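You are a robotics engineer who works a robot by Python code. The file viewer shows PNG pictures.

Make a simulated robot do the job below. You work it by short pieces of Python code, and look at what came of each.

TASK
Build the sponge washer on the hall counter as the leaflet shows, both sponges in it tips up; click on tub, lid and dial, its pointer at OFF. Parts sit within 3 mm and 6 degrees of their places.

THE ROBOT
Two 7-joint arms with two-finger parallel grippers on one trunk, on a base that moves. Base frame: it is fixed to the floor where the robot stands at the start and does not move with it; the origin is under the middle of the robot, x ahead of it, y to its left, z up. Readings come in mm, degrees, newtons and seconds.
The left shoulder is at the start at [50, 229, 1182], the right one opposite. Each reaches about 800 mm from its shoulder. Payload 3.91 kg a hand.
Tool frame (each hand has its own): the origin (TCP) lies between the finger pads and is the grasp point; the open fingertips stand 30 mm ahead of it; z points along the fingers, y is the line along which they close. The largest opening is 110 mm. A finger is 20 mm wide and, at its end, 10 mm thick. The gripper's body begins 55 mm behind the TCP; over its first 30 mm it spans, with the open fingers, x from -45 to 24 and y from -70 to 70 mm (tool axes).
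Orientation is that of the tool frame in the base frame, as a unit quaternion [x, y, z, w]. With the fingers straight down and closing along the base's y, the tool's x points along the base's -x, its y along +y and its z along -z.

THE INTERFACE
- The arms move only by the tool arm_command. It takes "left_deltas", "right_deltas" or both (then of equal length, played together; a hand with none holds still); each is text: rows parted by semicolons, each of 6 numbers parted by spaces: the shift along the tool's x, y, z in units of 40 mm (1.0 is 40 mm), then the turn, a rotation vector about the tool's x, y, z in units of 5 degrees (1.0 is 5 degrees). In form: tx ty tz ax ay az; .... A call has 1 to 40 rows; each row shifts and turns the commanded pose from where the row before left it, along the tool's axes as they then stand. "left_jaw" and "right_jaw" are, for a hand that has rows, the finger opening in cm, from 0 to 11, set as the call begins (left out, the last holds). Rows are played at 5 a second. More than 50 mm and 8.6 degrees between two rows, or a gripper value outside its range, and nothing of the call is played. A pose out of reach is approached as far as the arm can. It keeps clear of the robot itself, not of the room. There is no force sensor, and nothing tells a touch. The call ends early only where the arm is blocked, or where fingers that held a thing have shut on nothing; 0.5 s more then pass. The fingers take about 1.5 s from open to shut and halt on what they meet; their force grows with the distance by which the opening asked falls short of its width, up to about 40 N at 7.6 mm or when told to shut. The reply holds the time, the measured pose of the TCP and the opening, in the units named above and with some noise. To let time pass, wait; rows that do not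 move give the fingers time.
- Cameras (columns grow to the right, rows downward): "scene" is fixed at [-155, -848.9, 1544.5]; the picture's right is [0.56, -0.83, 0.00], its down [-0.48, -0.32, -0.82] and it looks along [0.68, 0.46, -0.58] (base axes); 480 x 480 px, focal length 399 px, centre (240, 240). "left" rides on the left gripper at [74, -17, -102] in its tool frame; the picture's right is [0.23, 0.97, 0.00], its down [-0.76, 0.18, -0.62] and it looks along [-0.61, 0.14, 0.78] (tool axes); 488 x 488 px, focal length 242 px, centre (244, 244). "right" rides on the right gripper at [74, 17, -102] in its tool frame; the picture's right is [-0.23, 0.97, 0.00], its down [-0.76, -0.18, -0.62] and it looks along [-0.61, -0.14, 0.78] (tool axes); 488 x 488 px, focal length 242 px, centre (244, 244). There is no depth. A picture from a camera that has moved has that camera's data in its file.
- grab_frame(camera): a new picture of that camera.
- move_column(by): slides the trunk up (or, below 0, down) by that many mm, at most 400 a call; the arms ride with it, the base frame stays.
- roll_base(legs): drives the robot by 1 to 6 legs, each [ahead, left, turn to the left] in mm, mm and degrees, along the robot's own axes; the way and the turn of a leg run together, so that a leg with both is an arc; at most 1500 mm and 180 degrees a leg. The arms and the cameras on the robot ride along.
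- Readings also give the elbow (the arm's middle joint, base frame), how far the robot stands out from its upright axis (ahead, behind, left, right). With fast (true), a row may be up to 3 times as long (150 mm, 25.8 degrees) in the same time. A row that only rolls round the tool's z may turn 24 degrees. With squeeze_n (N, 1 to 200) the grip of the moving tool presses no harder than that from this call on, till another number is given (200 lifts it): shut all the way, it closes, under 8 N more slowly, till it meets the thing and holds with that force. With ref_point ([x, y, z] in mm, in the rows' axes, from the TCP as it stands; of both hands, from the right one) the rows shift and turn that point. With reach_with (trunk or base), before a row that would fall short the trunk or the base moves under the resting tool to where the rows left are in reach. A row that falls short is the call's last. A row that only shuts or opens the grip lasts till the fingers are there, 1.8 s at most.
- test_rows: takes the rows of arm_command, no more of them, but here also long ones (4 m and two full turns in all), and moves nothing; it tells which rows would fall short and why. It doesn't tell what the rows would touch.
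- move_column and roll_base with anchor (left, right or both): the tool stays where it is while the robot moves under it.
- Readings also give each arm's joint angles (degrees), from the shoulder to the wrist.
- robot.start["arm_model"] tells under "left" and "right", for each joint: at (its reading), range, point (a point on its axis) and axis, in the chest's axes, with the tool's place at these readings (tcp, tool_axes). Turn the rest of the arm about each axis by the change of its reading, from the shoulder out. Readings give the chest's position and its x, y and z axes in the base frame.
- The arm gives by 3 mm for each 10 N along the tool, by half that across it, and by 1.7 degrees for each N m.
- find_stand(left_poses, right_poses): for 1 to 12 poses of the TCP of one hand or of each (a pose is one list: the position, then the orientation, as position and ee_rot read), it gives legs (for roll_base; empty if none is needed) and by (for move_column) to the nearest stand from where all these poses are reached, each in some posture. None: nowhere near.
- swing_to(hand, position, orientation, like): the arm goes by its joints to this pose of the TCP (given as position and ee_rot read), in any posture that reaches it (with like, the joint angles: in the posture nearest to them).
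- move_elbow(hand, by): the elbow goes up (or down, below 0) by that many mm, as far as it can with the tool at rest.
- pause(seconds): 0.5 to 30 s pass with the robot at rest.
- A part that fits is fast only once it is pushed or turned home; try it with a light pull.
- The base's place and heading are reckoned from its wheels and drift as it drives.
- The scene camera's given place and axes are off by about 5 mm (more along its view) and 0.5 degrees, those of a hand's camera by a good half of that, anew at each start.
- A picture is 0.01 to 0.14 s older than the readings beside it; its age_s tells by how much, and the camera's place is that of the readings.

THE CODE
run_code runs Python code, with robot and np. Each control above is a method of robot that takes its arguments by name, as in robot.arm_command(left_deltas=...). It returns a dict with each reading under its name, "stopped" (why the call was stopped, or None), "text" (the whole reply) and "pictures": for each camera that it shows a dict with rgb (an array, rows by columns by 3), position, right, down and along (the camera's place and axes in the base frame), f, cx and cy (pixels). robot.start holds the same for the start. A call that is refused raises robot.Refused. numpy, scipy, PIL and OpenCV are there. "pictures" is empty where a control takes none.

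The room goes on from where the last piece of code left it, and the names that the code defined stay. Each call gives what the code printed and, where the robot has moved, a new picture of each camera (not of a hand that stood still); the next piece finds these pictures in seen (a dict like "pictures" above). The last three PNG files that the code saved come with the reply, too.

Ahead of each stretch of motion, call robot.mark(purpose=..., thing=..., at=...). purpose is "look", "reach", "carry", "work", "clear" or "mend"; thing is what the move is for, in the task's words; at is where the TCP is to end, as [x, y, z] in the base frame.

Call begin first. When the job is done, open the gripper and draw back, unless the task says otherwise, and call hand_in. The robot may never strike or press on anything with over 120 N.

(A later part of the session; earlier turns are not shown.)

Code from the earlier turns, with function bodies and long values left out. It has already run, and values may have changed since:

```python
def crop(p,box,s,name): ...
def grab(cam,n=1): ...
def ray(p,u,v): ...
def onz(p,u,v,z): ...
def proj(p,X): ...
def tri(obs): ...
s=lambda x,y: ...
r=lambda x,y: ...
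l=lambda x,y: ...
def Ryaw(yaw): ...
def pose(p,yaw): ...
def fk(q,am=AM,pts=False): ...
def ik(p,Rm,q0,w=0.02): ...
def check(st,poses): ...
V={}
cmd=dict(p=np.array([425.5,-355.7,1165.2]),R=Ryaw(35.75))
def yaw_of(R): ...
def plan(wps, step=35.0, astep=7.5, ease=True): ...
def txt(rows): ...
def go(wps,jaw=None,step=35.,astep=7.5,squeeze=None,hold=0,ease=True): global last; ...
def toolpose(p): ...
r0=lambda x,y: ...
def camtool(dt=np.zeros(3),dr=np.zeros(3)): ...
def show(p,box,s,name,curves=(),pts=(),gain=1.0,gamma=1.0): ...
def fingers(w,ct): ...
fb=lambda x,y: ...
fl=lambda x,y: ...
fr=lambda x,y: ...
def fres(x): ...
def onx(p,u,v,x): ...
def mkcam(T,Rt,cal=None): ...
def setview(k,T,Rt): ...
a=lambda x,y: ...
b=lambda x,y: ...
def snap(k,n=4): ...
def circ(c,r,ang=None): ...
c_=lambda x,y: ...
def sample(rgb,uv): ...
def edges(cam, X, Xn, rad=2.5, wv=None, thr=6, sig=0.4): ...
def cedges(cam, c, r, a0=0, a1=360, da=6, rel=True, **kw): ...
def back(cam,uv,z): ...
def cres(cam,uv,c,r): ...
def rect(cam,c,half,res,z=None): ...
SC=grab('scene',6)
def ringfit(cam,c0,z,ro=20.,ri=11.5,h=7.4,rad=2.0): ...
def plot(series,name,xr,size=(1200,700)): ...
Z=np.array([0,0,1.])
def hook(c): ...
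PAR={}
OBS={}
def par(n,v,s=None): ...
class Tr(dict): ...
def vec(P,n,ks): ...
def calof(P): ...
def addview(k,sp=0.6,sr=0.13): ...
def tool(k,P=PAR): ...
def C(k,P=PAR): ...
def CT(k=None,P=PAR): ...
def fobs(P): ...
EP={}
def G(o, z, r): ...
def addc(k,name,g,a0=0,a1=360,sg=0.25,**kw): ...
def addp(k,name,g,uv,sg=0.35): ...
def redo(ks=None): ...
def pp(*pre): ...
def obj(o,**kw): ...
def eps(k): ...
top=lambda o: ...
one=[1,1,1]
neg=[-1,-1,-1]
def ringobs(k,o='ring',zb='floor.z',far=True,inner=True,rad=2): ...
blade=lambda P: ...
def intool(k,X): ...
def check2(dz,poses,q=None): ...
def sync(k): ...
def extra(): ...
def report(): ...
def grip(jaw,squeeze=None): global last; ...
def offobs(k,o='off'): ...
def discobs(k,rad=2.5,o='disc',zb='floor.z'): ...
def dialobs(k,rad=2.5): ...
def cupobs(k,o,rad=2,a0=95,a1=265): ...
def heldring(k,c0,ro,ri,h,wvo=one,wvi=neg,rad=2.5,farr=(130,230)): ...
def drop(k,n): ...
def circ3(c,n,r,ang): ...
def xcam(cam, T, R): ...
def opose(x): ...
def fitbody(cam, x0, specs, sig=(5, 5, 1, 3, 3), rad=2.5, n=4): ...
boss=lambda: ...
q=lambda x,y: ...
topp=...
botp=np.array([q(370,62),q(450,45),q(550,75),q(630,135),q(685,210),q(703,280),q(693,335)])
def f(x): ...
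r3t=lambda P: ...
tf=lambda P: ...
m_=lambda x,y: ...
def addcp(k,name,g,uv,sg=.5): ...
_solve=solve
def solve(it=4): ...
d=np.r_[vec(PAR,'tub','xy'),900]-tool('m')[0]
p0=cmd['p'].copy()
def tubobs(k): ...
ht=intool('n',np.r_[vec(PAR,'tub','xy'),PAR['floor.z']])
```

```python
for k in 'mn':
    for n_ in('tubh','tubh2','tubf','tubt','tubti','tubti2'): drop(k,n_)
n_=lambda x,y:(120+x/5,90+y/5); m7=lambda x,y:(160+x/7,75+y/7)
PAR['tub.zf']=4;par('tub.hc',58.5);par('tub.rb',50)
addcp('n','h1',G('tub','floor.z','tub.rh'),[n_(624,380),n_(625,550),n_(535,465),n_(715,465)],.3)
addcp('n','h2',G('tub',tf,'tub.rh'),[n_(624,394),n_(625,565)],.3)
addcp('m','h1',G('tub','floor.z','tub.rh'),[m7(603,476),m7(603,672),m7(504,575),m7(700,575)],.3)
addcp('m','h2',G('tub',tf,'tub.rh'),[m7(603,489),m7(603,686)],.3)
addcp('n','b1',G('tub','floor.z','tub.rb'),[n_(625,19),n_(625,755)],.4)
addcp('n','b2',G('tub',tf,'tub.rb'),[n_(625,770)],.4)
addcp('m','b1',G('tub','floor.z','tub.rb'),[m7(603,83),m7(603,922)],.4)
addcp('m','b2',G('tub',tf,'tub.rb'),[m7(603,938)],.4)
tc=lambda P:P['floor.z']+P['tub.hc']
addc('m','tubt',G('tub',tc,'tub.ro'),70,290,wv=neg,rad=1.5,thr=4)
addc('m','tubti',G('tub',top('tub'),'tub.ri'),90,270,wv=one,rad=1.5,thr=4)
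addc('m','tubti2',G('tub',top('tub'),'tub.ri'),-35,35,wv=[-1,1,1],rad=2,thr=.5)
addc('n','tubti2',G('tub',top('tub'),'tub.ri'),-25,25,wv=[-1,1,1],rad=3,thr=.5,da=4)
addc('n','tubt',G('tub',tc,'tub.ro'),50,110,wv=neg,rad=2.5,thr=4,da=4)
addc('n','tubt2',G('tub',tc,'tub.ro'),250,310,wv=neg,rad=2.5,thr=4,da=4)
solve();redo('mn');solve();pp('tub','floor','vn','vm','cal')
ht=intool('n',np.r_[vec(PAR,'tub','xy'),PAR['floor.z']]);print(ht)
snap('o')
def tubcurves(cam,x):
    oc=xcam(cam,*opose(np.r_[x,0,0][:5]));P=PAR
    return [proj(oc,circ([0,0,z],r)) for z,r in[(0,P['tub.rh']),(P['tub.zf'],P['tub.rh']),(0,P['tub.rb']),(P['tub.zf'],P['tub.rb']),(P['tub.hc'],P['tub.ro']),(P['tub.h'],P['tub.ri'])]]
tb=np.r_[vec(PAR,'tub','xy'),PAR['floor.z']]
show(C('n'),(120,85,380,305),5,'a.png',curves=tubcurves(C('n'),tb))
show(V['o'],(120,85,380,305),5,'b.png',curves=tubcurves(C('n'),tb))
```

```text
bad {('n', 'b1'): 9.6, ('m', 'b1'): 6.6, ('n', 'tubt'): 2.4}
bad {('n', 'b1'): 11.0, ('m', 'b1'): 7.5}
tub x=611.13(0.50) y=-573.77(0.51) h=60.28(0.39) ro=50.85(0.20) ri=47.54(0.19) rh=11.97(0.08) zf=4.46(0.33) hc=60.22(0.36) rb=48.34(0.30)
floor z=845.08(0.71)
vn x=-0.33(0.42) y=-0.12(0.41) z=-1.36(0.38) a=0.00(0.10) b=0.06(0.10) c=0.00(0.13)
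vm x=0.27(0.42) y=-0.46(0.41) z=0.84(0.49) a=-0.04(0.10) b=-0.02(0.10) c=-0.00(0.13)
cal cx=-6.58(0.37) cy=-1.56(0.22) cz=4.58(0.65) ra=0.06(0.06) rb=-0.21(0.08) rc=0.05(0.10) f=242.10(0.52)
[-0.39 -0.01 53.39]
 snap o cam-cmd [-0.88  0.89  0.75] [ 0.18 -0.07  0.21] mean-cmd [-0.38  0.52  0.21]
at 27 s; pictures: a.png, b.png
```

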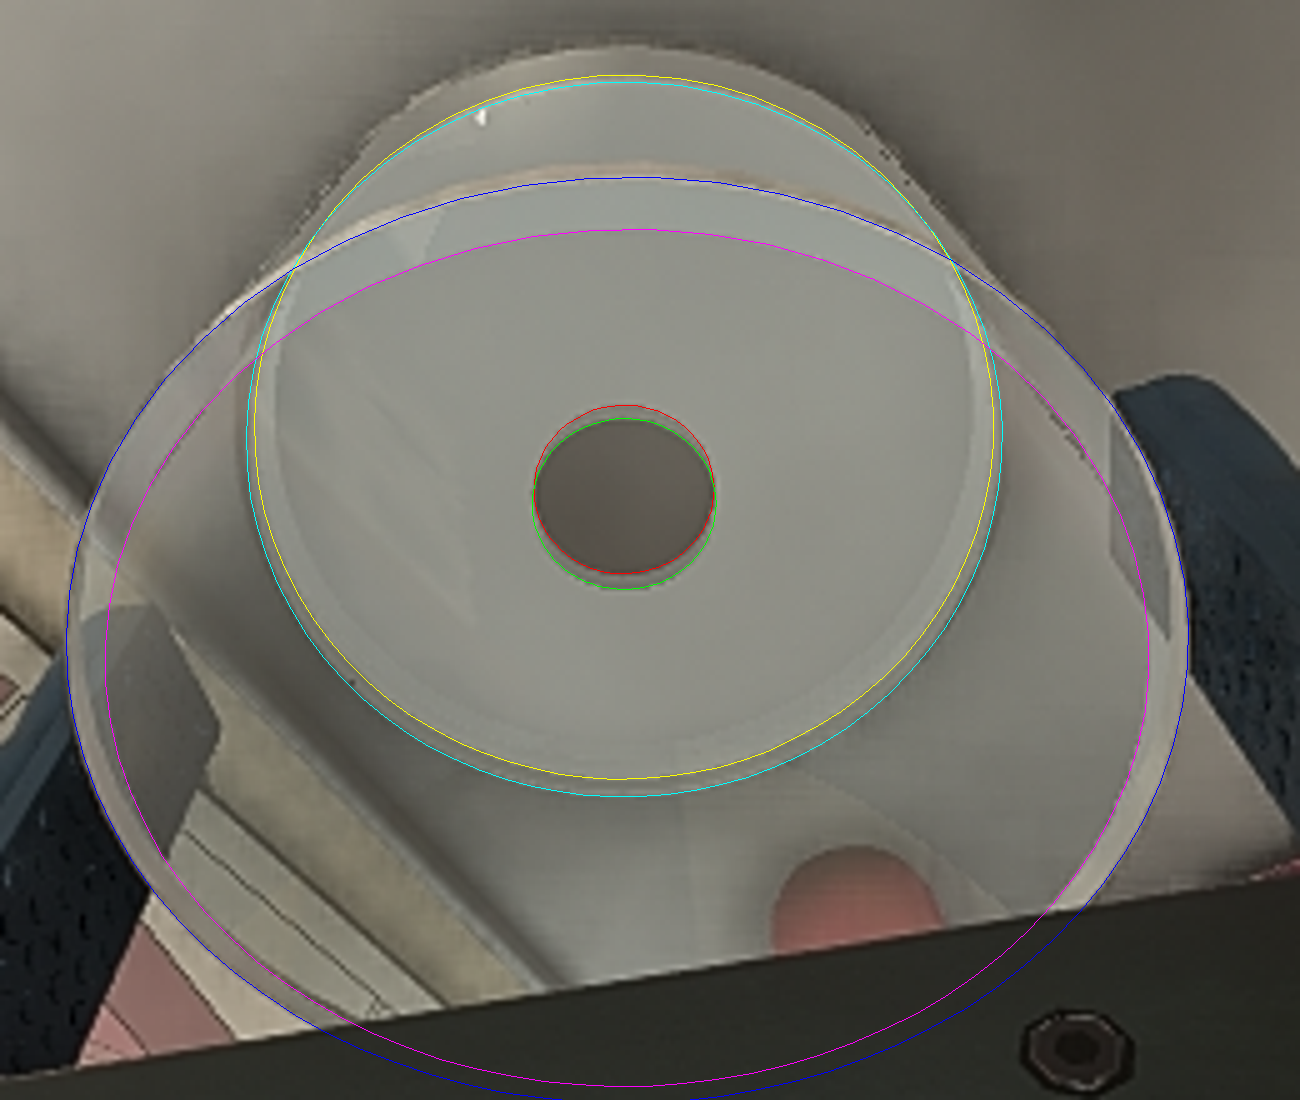

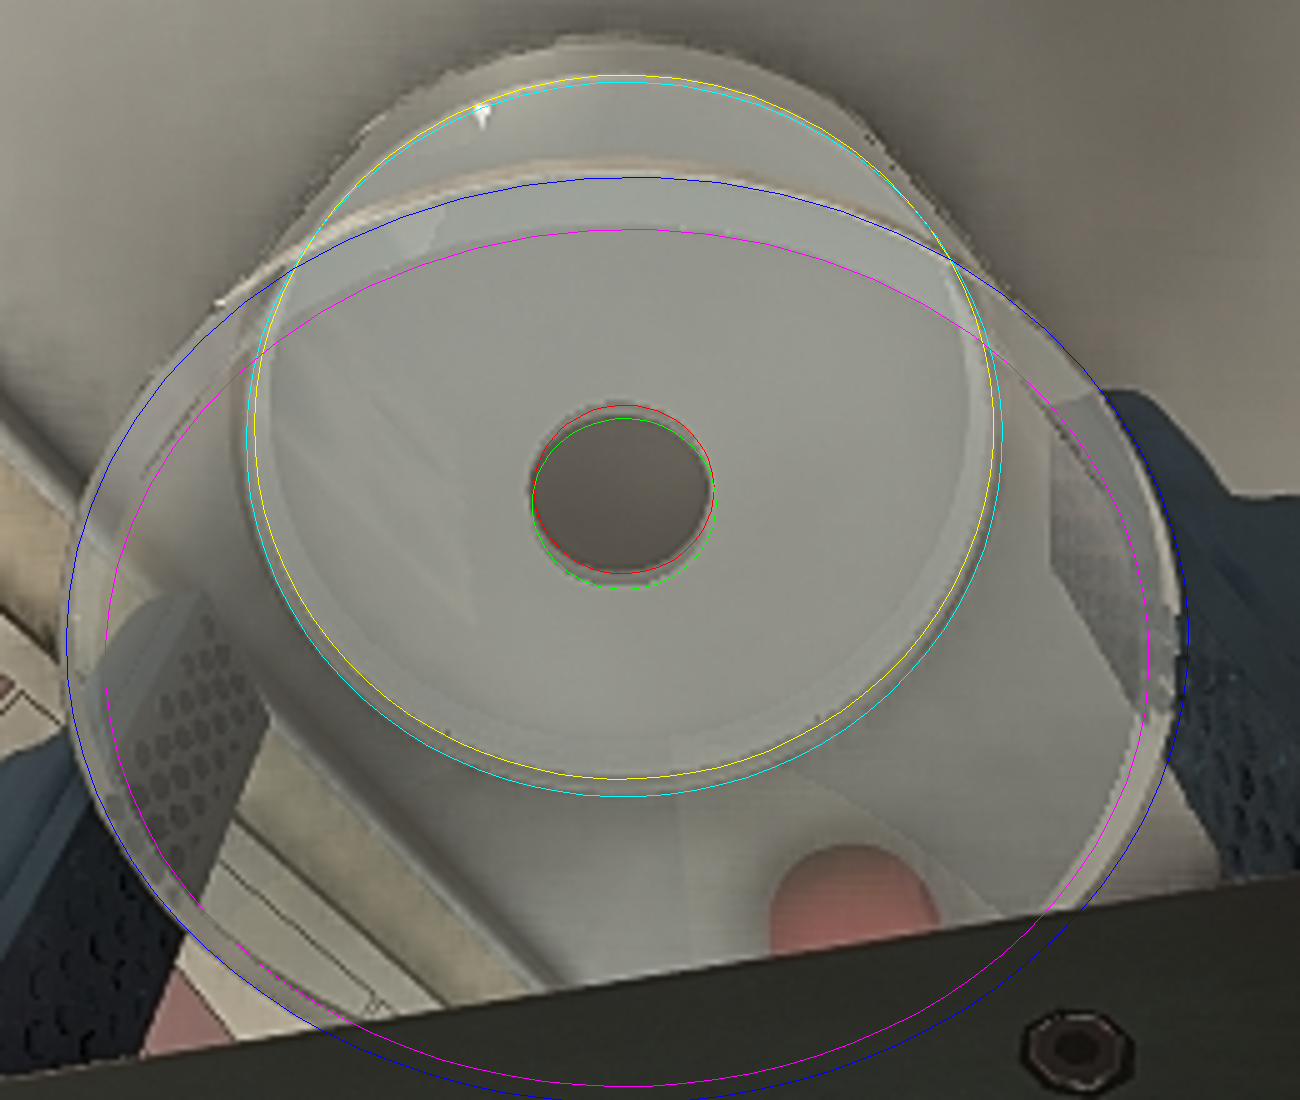

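```python
par('tub.z0',0.5);t0=lambda P:P['floor.z']+P['tub.z0']
addcp('n','h1',G('tub',t0,'tub.rh'),[n_(624,380),n_(625,550),n_(535,465),n_(715,465)],.3)
addcp('m','h1',G('tub',t0,'tub.rh'),[m7(603,476),m7(603,672),m7(504,575),m7(700,575)],.3)
addcp('n','b1',G('tub',t0,'tub.rb'),[n_(625,51),n_(625,755)],.4)
addcp('m','b1',G('tub',t0,'tub.rb'),[m7(603,116),m7(603,922)],.4)
addcp('n','b0',G('tub','floor.z','tub.ro'),[n_(625,19)],.6)
addcp('m','b0',G('tub','floor.z','tub.ro'),[m7(603,83)],.6)
solve();redo('mn');solve();pp('tub','floor','vn','vm','cal')
tb=np.r_[vec(PAR,'tub','xy'),PAR['floor.z']]
ht=intool('n',tb);print(ht)
def tubcurves(cam,x):
    oc=xcam(cam,*opose(np.r_[x,0,0][:5]));P=PAR
    return [proj(oc,circ([0,0,z],r)) for z,r in[(P['tub.z0'],P['tub.rh']),(P['tub.zf'],P['tub.rh']),(P['tub.z0'],P['tub.rb']),(0,P['tub.ro']),(P['tub.hc'],P['tub.ro']),(P['tub.h'],P['tub.ri'])]]
show(C('n'),(120,85,380,305),5,'a.png',curves=tubcurves(C('n'),tb))
show(C('a'),(20,125,125,215),11,'b.png',curves=tubcurves(C('a'),tb))
crop(SC,(285,250,345,305),18,'c.png')
```

```text
tub x=609.84(0.61) y=-574.98(0.60) h=63.82(1.06) ro=49.55(0.40) ri=46.36(0.37) rh=11.67(0.11) zf=9.36(1.36) hc=63.74(1.05) rb=46.98(0.39) z0=5.13(1.39)
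floor z=844.84(0.71)
vn x=-0.39(0.42) y=0.04(0.41) z=-0.58(0.44) a=0.03(0.10) b=0.04(0.10) c=-0.00(0.13)
vm x=0.25(0.42) y=-0.24(0.42) z=0.37(0.51) a=-0.05(0.10) b=-0.00(0.10) c=-0.00(0.13)
cal cx=-6.56(0.37) cy=-1.56(0.23) cz=4.45(0.66) ra=0.07(0.06) rb=-0.19(0.08) rc=0.02(0.10) f=241.95(0.52)
[ 1.44  0.38 54.42]
at 27 s; pictures: a.png, b.png, c.png
```

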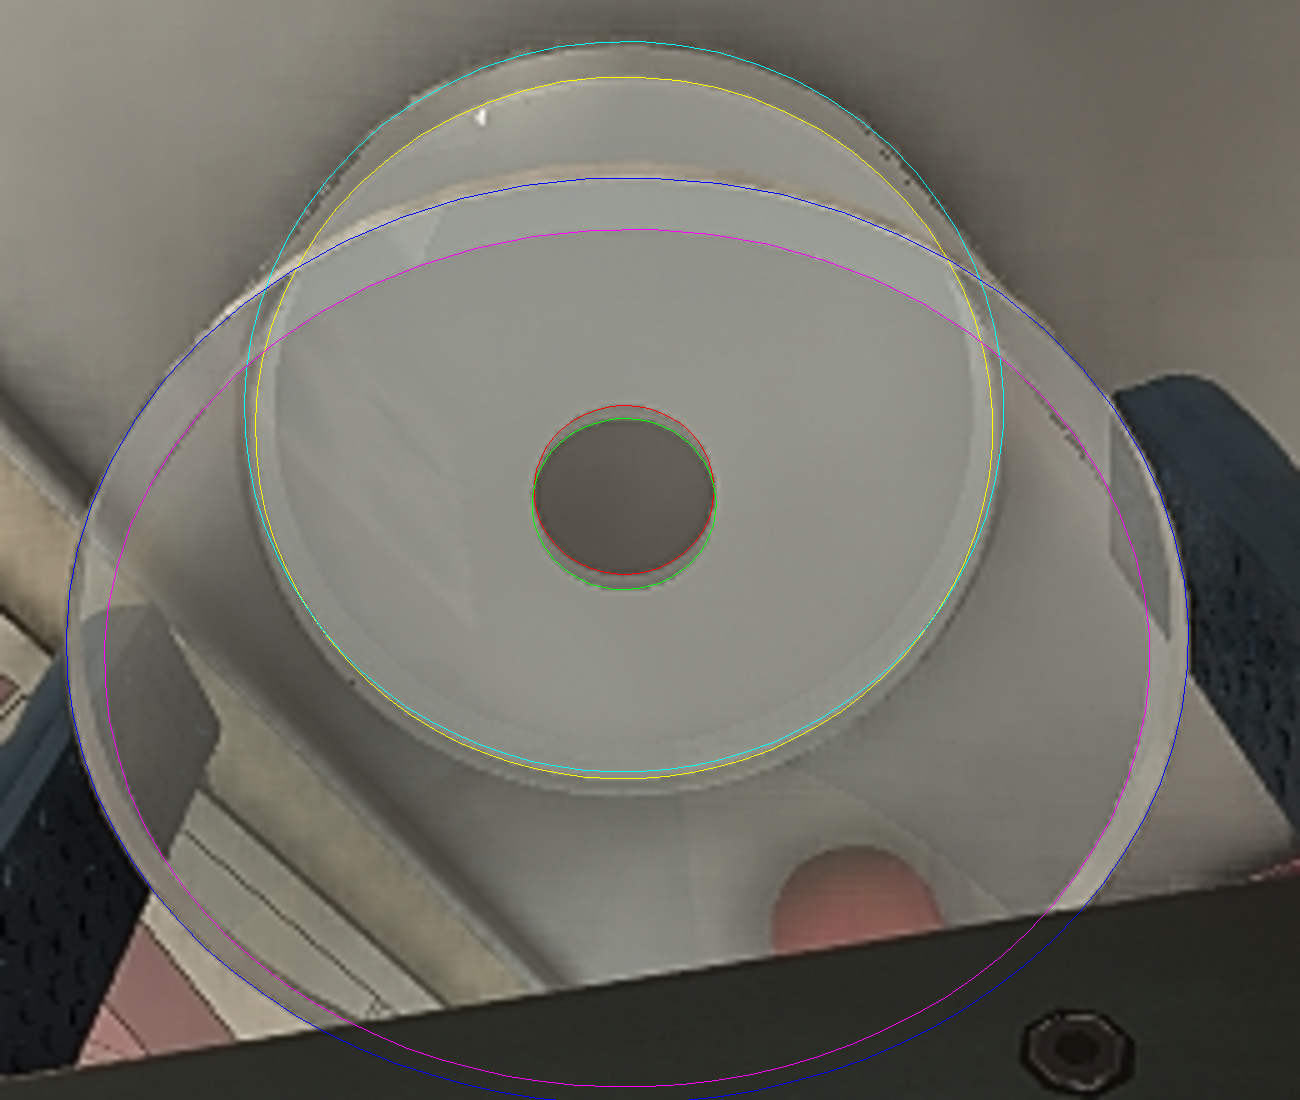

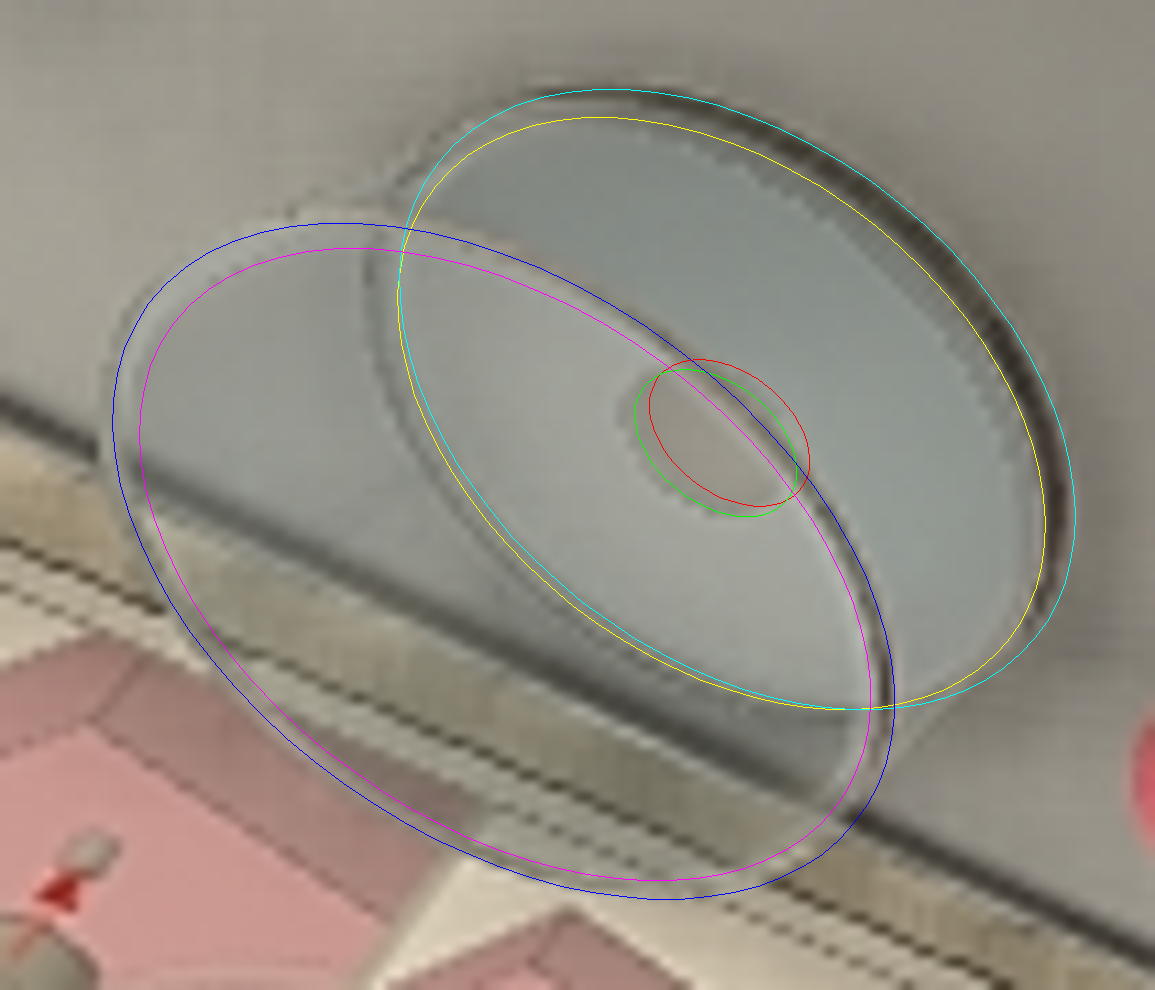

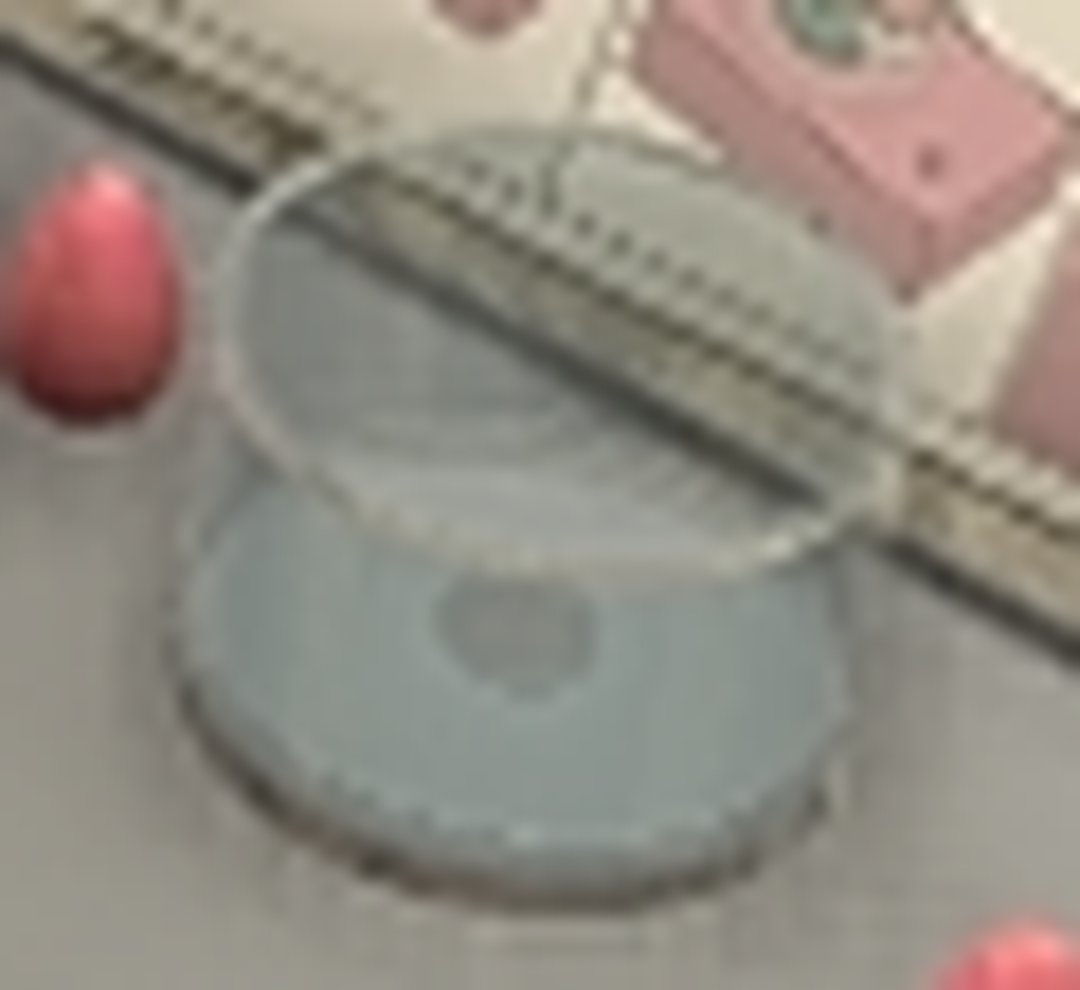

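```python
a11=lambda x,y:(20+x/11,125+y/11)
addcp('a','b1',G('tub',t0,'tub.rb'),[a11(700,140),a11(830,210),a11(930,305),a11(1000,410)],.4)
addcp('a','b2',G('tub',tf,'tub.rb'),[a11(372,300),a11(415,455),a11(520,592),a11(660,690)],.5)
addcp('a','b0',G('tub','floor.z','tub.ro'),[a11(700,98),a11(860,172),a11(990,300),a11(1062,450)],.4)
addcp('a','h2',G('tub',tf,'tub.rh'),[a11(623,420),a11(665,490),a11(735,520)],.5)
solve();pp('tub','floor','vn','vm')
tb=np.r_[vec(PAR,'tub','xy'),PAR['floor.z']]
ht=intool('n',tb);print(ht)
ht=ht+[0.35,-0.45,0]
Rp=Ryaw(64)
tg=boss()+Z*929-Rp.apply(ht);print(tg)
robot.mark(purpose="carry",thing="tub",at=[float(v) for v in boss()+Z*887-Rp.apply(ht)])
p0=cmd['p'].copy()
go([(p0+[-2,3,55],60),((606,-520,990),61),((602,-440,990),63),(tg,64)],step=30)
snap('p');addview('p')
offobs('p');solve()
T,R=tool('p');print(T+R@ht)
cam=C('p')
show(cam,(120,85,380,305),5,'a.png',curves=tubcurves(cam,T+R@ht)[2:],pts=eps('p'))
show(cam,(205,125,285,215),12,'b.png')
```

```text
tub x=609.11(0.51) y=-575.70(0.47) h=65.97(0.70) ro=48.78(0.24) ri=45.65(0.23) rh=11.49(0.08) zf=12.37(0.78) hc=65.89(0.69) rb=46.22(0.22) z0=8.27(0.77)
floor z=844.70(0.70)
vn x=-0.38(0.37) y=0.14(0.39) z=-0.03(0.38) a=0.05(0.10) b=0.03(0.10) c=-0.00(0.13)
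vm x=0.27(0.37) y=-0.10(0.39) z=0.08(0.45) a=-0.04(0.10) b=-0.00(0.10) c=-0.00(0.13)
[ 2.54  0.61 55.1 ]
[ 601.47 -399.65  984.1 ]
stopped None t 29.0 cmd [ 601.47 -399.65  984.1 ] 64.0 | meas-cmd [-0.37  0.55 -1.  ] cam [nan nan nan] fk [-0.04  1.55 -1.55] rot [-0.38  0.17 -0.15] w 96.7
  q [-14.3, 126.2, -11.5, 90.0, 128.4, -66.8, -35.4] elbow [348.6, -519.9, 1282.5] chest [-25.2, -191.3, 1111.1]
 snap p cam-cmd [-0.65  0.56  0.09] [-0.37  0.15  0.02] mean-cmd [-0.35  0.89 -0.82]
[ 599.25 -401.51  928.26]
at 29 s; pictures: scene, right, a.png, b.png
```

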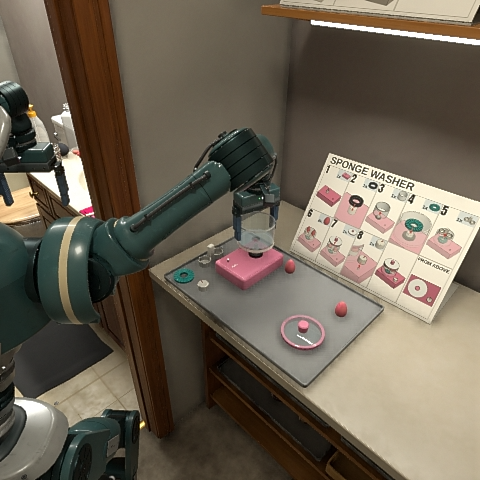

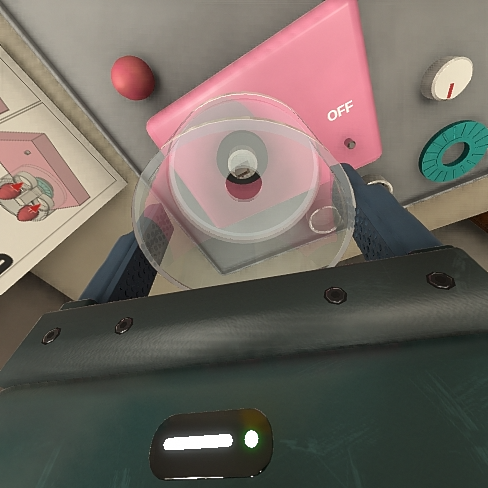

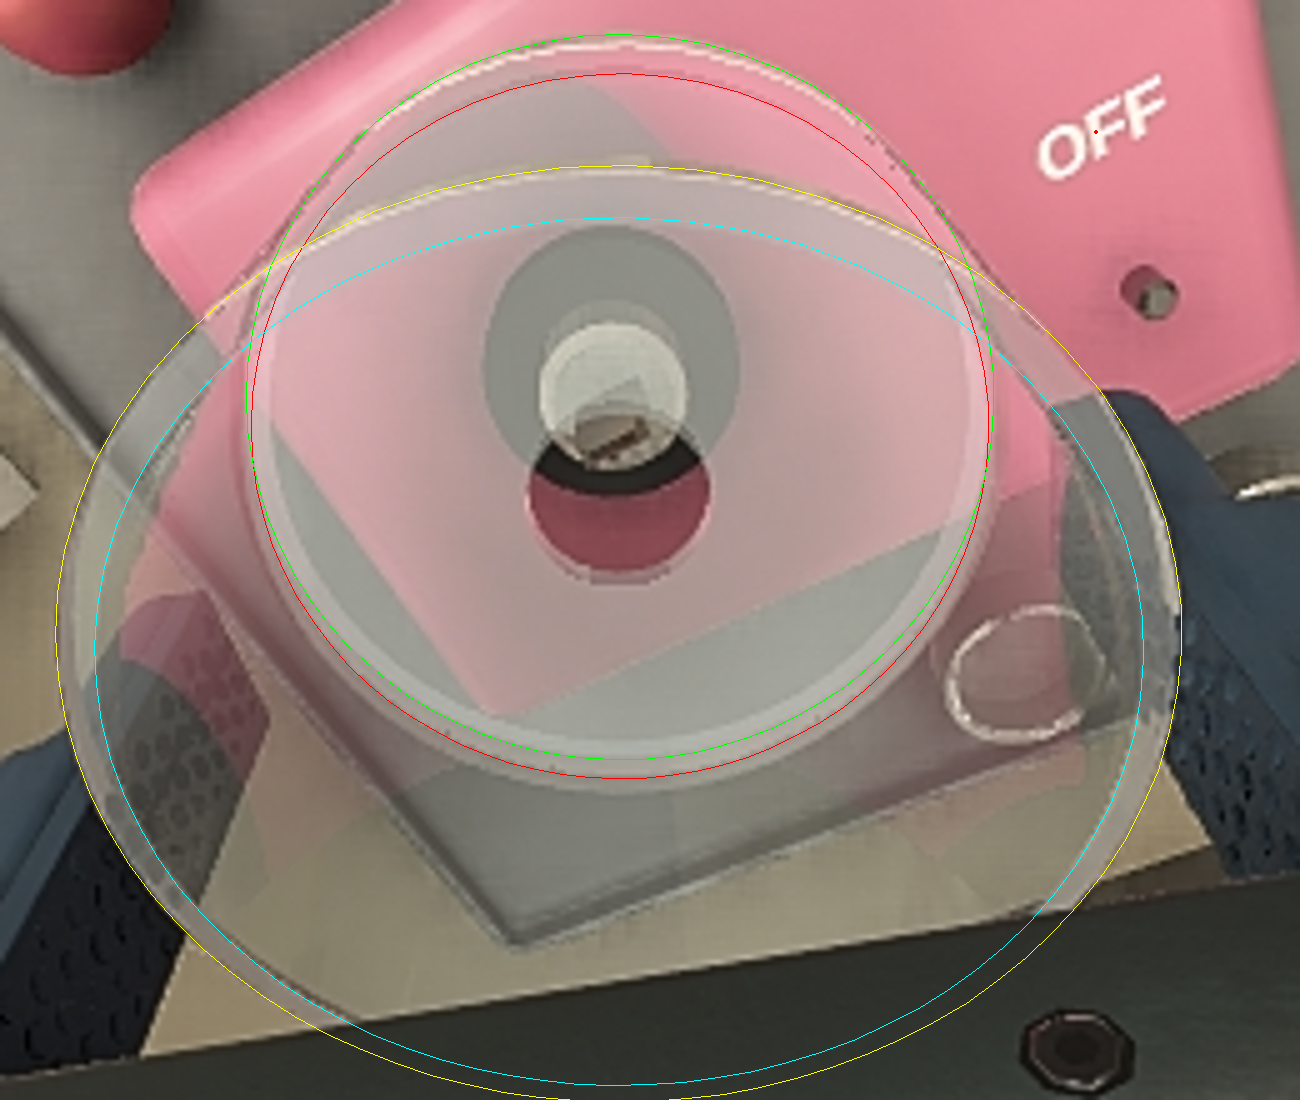

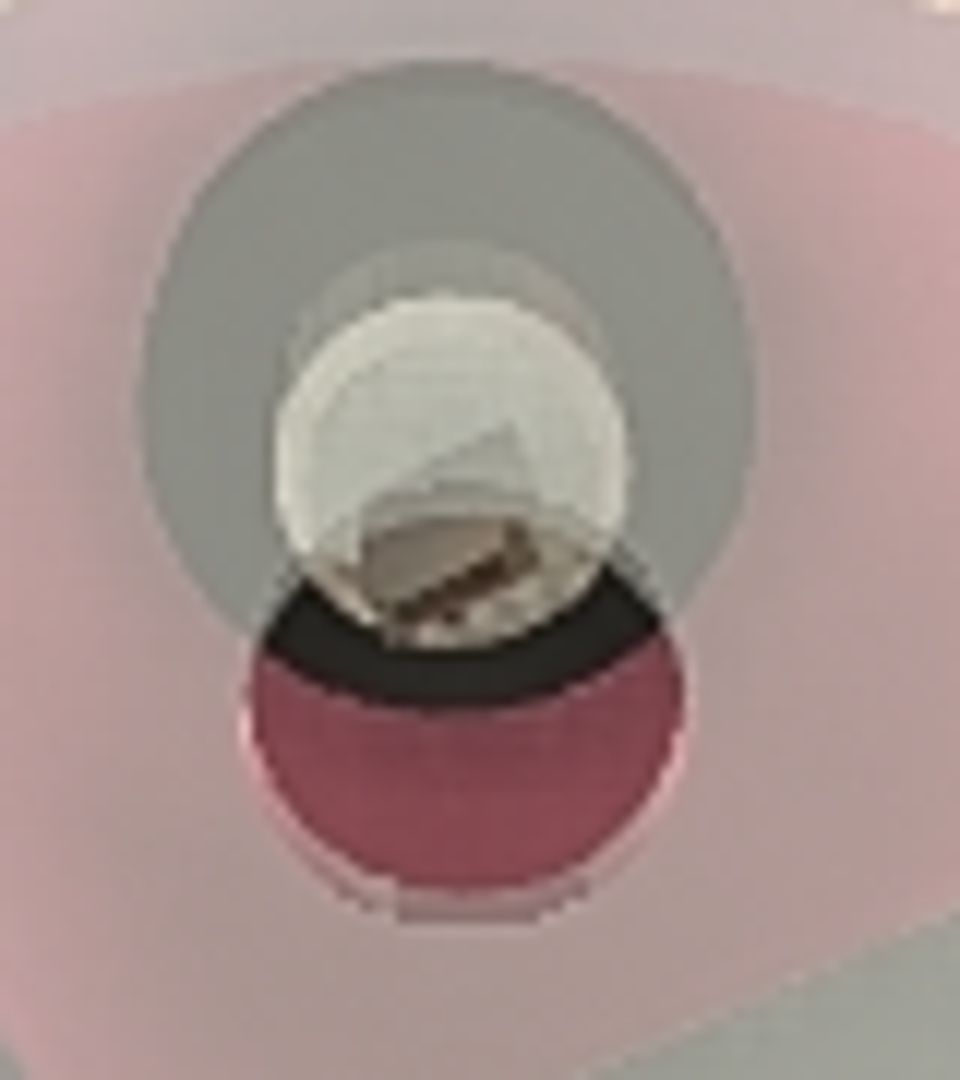

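```python
addc('p','r3ob',G('ring3','ring3.z','ring.ro'),-80,80,wv=one);addc('p','bosst',G('boss','boss.z','boss.r'),0,360,wv=neg,rad=2)
discobs('p');dialobs('p');addp('p','pin','pin',(120+1158/5,85+300/5))
solve();redo('p');solve();pp('boss','ring3','pin','off','vp')
P=PAR
tubspec=[(P['tub.z0'],P['tub.rh'],85,275,one),(P['tub.zf'],P['tub.rh'],-70,70,one),(P['tub.h'],P['tub.ri'],15,32,[-1,1,1]),(P['tub.h'],P['tub.ri'],-32,-15,[-1,1,1])]
T,R=tool('p');x,E=fitbody(C('p'),T+R@ht,tubspec,sig=(3,3,.2,.3,.3),rad=1.5)
ht=intool('p',x[:3]);print(ht)
hole=lambda x:x[:3]+opose(x)[1]@[0,0,PAR['tub.z0']]
d=boss()-hole(x);d[2]=901.5-x[2];print(d)
go([(cmd['p']+d,64)],step=10)
snap('q');addview('q');offobs('q');dialobs('q');solve()
addc('q','r3ob',G('ring3','ring3.z','ring.ro'),-80,80,wv=one);addc('q','bosst',G('boss','boss.z','boss.r'),-60,60,wv=neg,rad=1.5);addc('q','bosst2',G('boss','boss.z','boss.r'),100,150,wv=neg,rad=1.5);addc('q','bosst3',G('boss','boss.z','boss.r'),210,260,wv=neg,rad=1.5)
solve();redo('q');solve();pp('boss','vq')
T,R=tool('q');x,E=fitbody(C('q'),T+R@ht,tubspec[:1]+tubspec[2:],sig=(3,3,.2,.3,.3),rad=1.5);print(T+R@ht,hole(x),T-cmd['p'],R[:,2]*57.3)
cam=C('q')
show(cam,(205,135,285,215),12,'b.png',pts=eps('q')+E,curves=[proj(cam,circ(boss()+Z*hole(x)[2],11.5))])
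```

```text
boss x=600.13(0.30) y=-402.13(0.36) z=904.02(0.75) r=11.04(0.04) zb=922.09(0.85) zt=906.07(0.87) rt=8.99(0.20)
ring3 x=600.40(0.30) y=-402.26(0.40) z=886.82(0.85)
pin x=529.92(0.32) y=-359.17(0.44) z=893.07(0.87)
off x=526.15(0.30) y=-383.53(0.38) z=886.95(0.74)
vp x=-0.36(0.25) y=-0.06(0.24) z=0.14(0.35) a=0.07(0.08) b=-0.04(0.09) c=0.02(0.06)
fit [ 599.16 -401.79  928.39   -0.28    0.32] sd [0.1  0.11 0.22 0.12 0.13] rms 0.15 [32, 22, 3, 3]
[ 3.18  0.15 55.04]
[  0.92  -0.38 -26.89]
stopped None t 30.1 cmd [ 602.39 -400.03  957.21] 64.0 | meas-cmd [-0.19  0.63 -0.51] cam [nan nan nan] fk [ 0.03  0.68 -2.51] rot [-0.38  0.17 -0.15] w 96.7
  q [-17.2, 124.1, -11.1, 90.5, 126.3, -63.7, -34.6] elbow [358.0, -519.0, 1270.6] chest [-25.2, -191.3, 1111.1]
 snap q cam-cmd [ 0.56 -0.13 -0.88] [-0.22  0.18 -0.04] mean-cmd [ 0.13  0.39 -1.3 ]
boss x=600.17(0.29) y=-402.10(0.36) z=904.00(0.75) r=11.03(0.04) zb=922.07(0.84) zt=906.05(0.86) rt=8.99(0.20)
vq x=-0.48(0.22) y=-0.28(0.23) z=0.03(0.30) a=0.01(0.11) b=0.07(0.09) c=0.12(0.07)
fit [ 600.37 -402.87  900.91   -0.02   -0.02] sd [0.11 0.12 0.2  0.3  0.3 ] rms 0.14 [32, 0, 0]
[ 600.34 -402.89  900.91] [ 600.36 -402.87  909.14] [-0.35  0.11 -1.27] [ -0.19  -0.19 -57.3 ]
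at 30 s; pictures: scene, right, b.png
```

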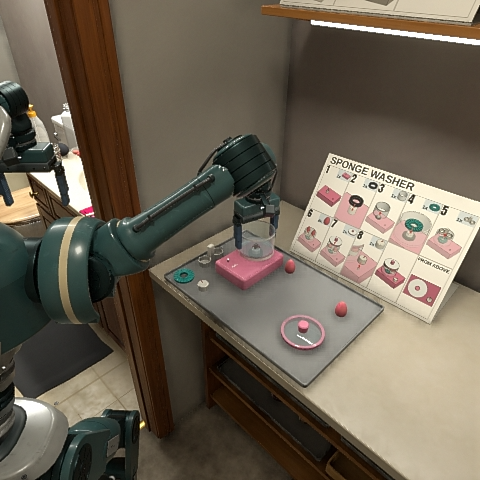

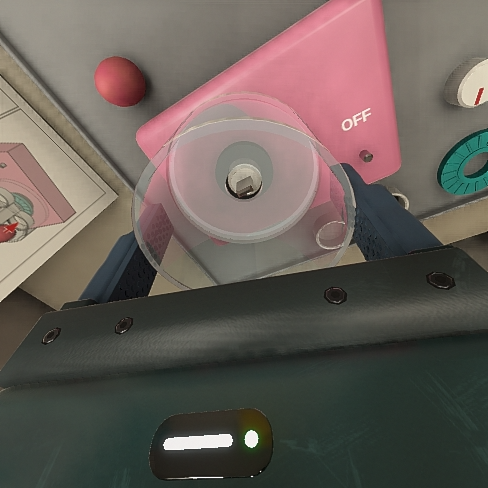

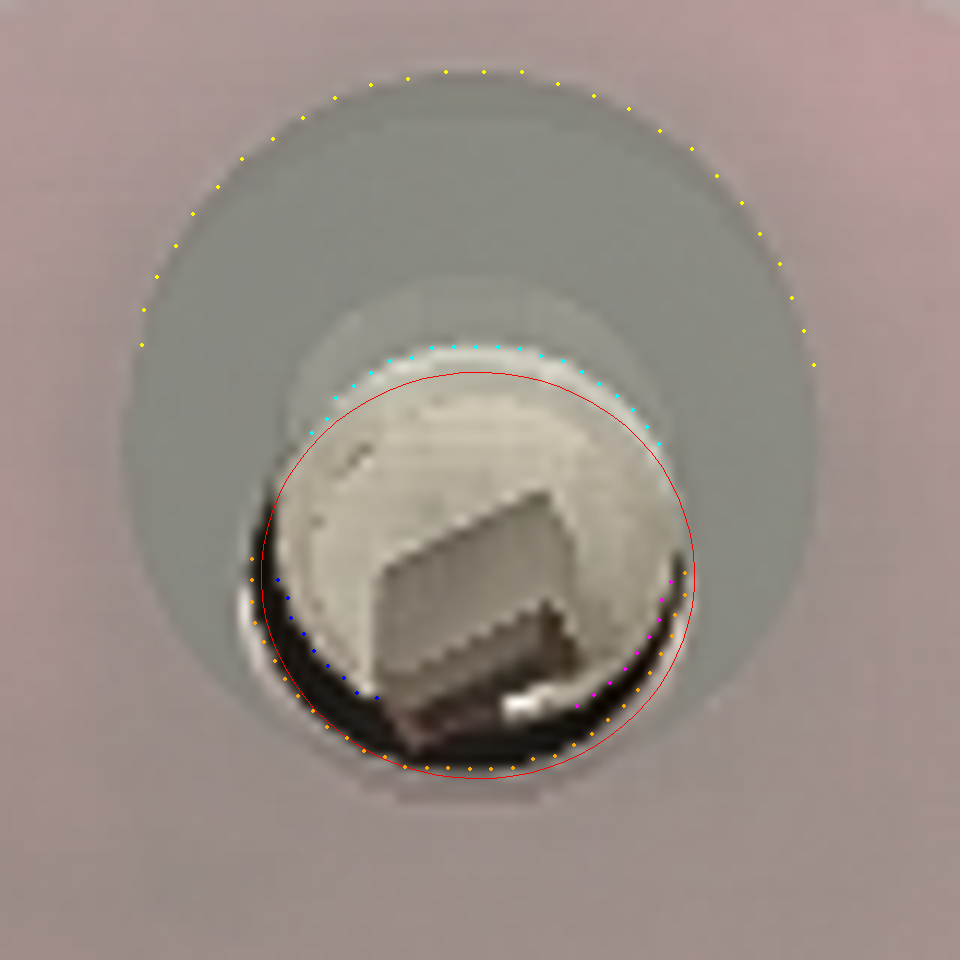

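```python
d=(boss()-hole(x))*[1,1,0];p0=cmd['p'].copy()
go([(p0+d-2*Z,64),(p0+d-15.5*Z,64)],step=4.5)
def tubcheck(k):
    global x
    snap(k);addview(k);offobs(k);dialobs(k);solve(2);offobs(k);dialobs(k)
    addc(k,'r3ob',G('ring3','ring3.z','ring.ro'),-80,80,wv=one);addc(k,'bosst',G('boss','boss.z','boss.r'),-110,110,wv=neg,rad=1.5)
    solve(2);redo(k);solve(2)
    T,R=tool(k);x,E=fitbody(C(k),T+R@ht,[(P['tub.h'],P['tub.ri'],-30,30,[-1,1,1]),(P['tub.hc'],P['tub.ro'],50,110,neg),(P['tub.hc'],P['tub.ro'],250,310,neg)],sig=(3,3,3,.3,.3),rad=2.5)
    print('tub by hand',T+R@ht,'tool-cmd',T-cmd['p'],R[:,2]*57.3)
    cam=C(k);show(cam,(120,85,420,305),4,'a.png',curves=tubcurves(cam,T+R@ht)[2:],pts=eps(k)+E)
    show(cam,(205,140,285,220),11,'b.png',pts=eps(k))
tubcheck('r')
```

```text
stopped None t 31.6 cmd [ 602.2  -399.27  941.71] 64.0 | meas-cmd [0.1  1.27 0.89] cam [nan nan nan] fk [-0.37 -0.1   0.72] rot [-0.06  0.1  -0.15] w 96.7
  q [-18.8, 123.1, -10.7, 90.7, 125.4, -62.1, -34.0] elbow [361.6, -519.8, 1262.6] chest [-26.0, -191.7, 1111.9]
 snap r cam-cmd [-0.28  1.26  1.44] [-0.09  0.07 -0.12] mean-cmd [-0.18  0.81  1.02]
bad {('r', 'dial'): 2.6}
fit [ 600.62 -401.91  887.38   -0.24   -0.05] sd [0.25 0.4  0.13 0.34 0.21] rms 0.24 [10, 10, 9]
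tub by hand [ 600.23 -402.18  887.78] tool-cmd [-0.37 -0.02  1.11] [ -0.09  -0.1  -57.3 ]
at 32 s; pictures: scene, right, a.png, b.png
```

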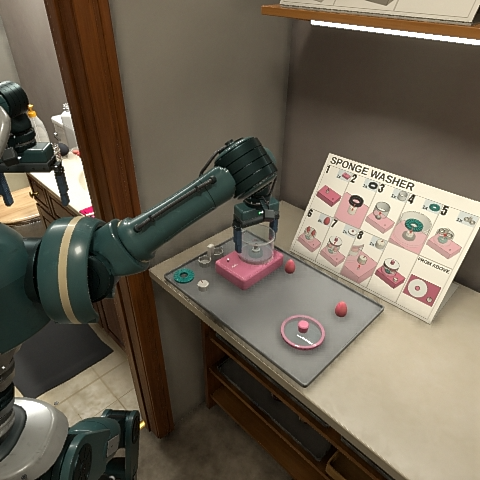

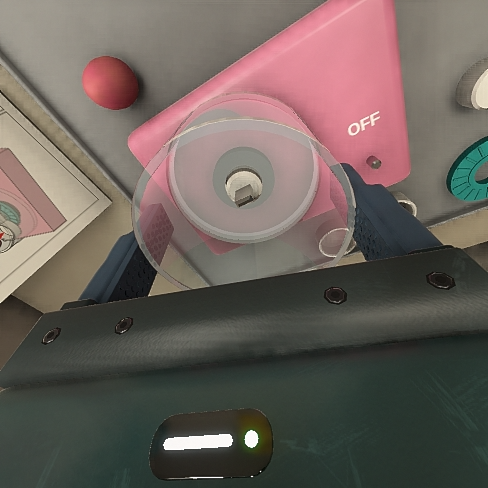

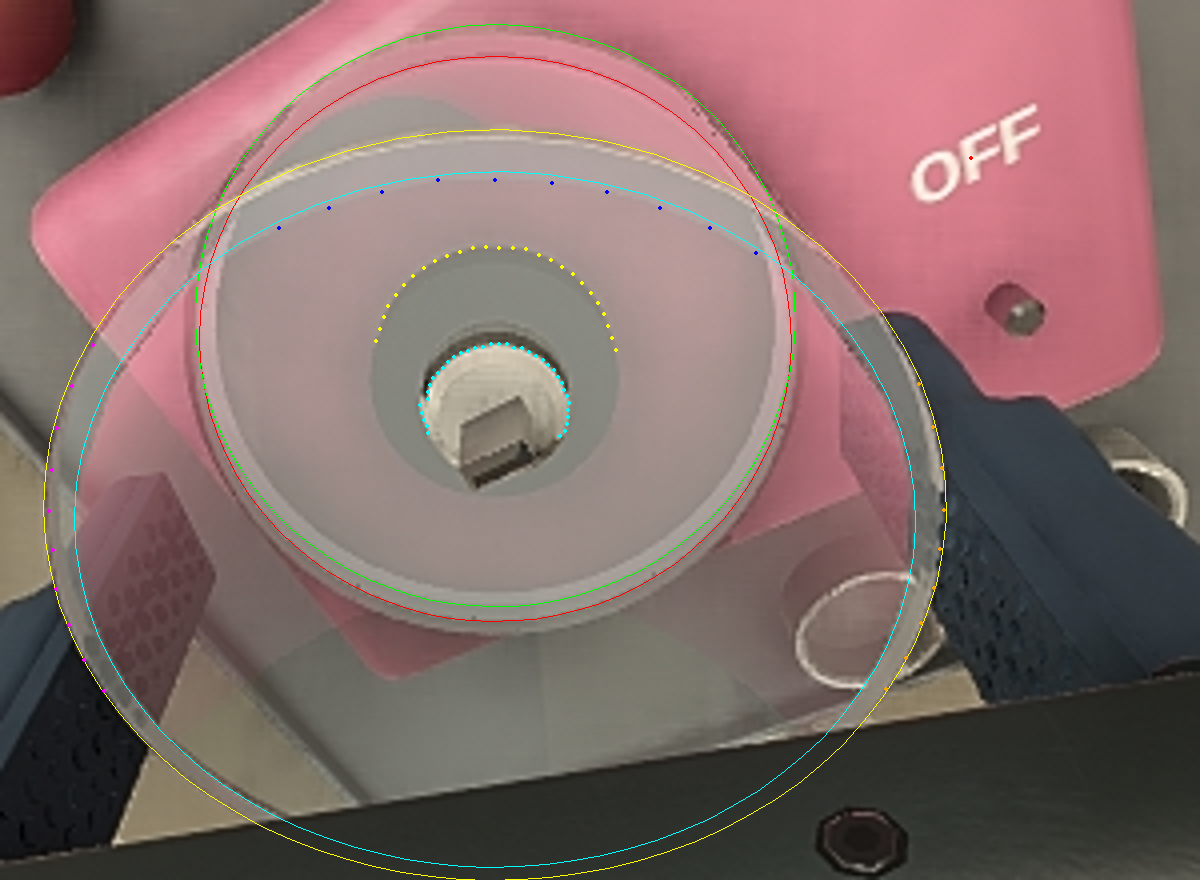

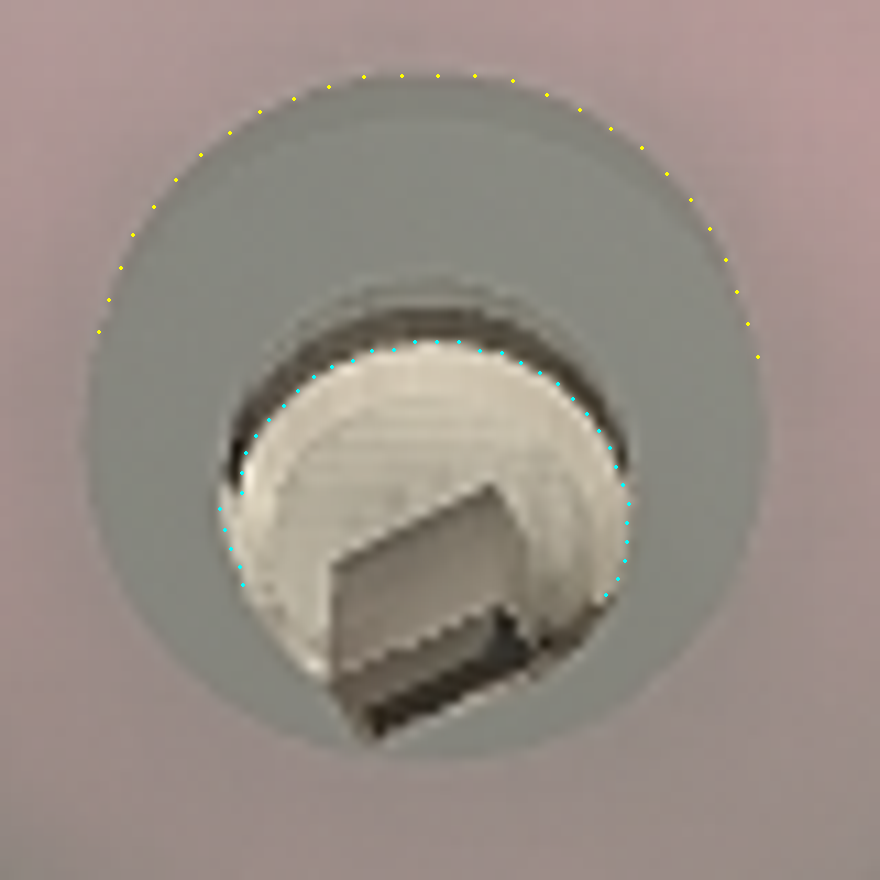

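```python
drop('r','dial')
def tubcheck(k):
    global x
    snap(k);addview(k);offobs(k);solve(2);offobs(k)
    addc(k,'r3ob',G('ring3','ring3.z','ring.ro'),-80,80,wv=one);addc(k,'bosst',G('boss','boss.z','boss.r'),-70,70,wv=neg,rad=1.5)
    solve(2);redo(k);solve(2)
    T,R=tool(k);x,E=fitbody(C(k),T+R@ht,[(P['tub.h'],P['tub.ri'],-30,30,[-1,1,1]),(P['tub.hc'],P['tub.ro'],50,110,neg),(P['tub.hc'],P['tub.ro'],250,310,neg)],sig=(3,3,3,.3,.3),rad=2.5)
    print('tub by hand',T+R@ht,'tool-cmd',T-cmd['p'],R[:,2]*57.3,'off px',EP[(k,'off')])
    cam=C(k);show(cam,(120,85,420,305),4,'a.png',curves=tubcurves(cam,T+R@ht)[2:],pts=eps(k)+E)
    show(cam,(205,140,285,220),11,'b.png',pts=eps(k))
addc('r','bosst',G('boss','boss.z','boss.r'),-70,70,wv=neg,rad=1.5)
pr_=cmd['p'].copy();print(EP[('r','off')])
robot.mark(purpose="work",thing="tub",at=[float(v) for v in pr_-1*Z])
go([(pr_-7*Z,64)],step=2.5,ease=False,hold=1)
tubcheck('s')
```

```text
[[362.67 124.4 ]]
stopped None t 32.5 cmd [ 602.2  -399.27  934.71] 64.0 | meas-cmd [-0.2   1.17  7.39] cam [nan nan nan] fk [-1.3   0.14  9.66] rot [0.   0.   0.01] w 96.7
  q [-19.3, 123.5, -10.8, 90.4, 126.1, -61.7, -34.6] elbow [362.2, -514.8, 1264.4] chest [-28.3, -191.5, 1113.3]
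 snap s cam-cmd [-0.81 -0.87  8.02] [ 0.03 -0.   -0.06] mean-cmd [-0.77  0.14  8.36]
fit [ 600.26 -401.97  887.19   -0.07   -0.12] sd [0.25 0.29 0.13 0.24 0.22] rms 0.18 [10, 10, 9]
tub by hand [ 599.89 -402.31  887.52] tool-cmd [-0.8  -0.24  7.85] [  0.02  -0.   -57.3 ] off px [[362.52 125.11]]
at 33 s; pictures: scene, a.png, b.png
```

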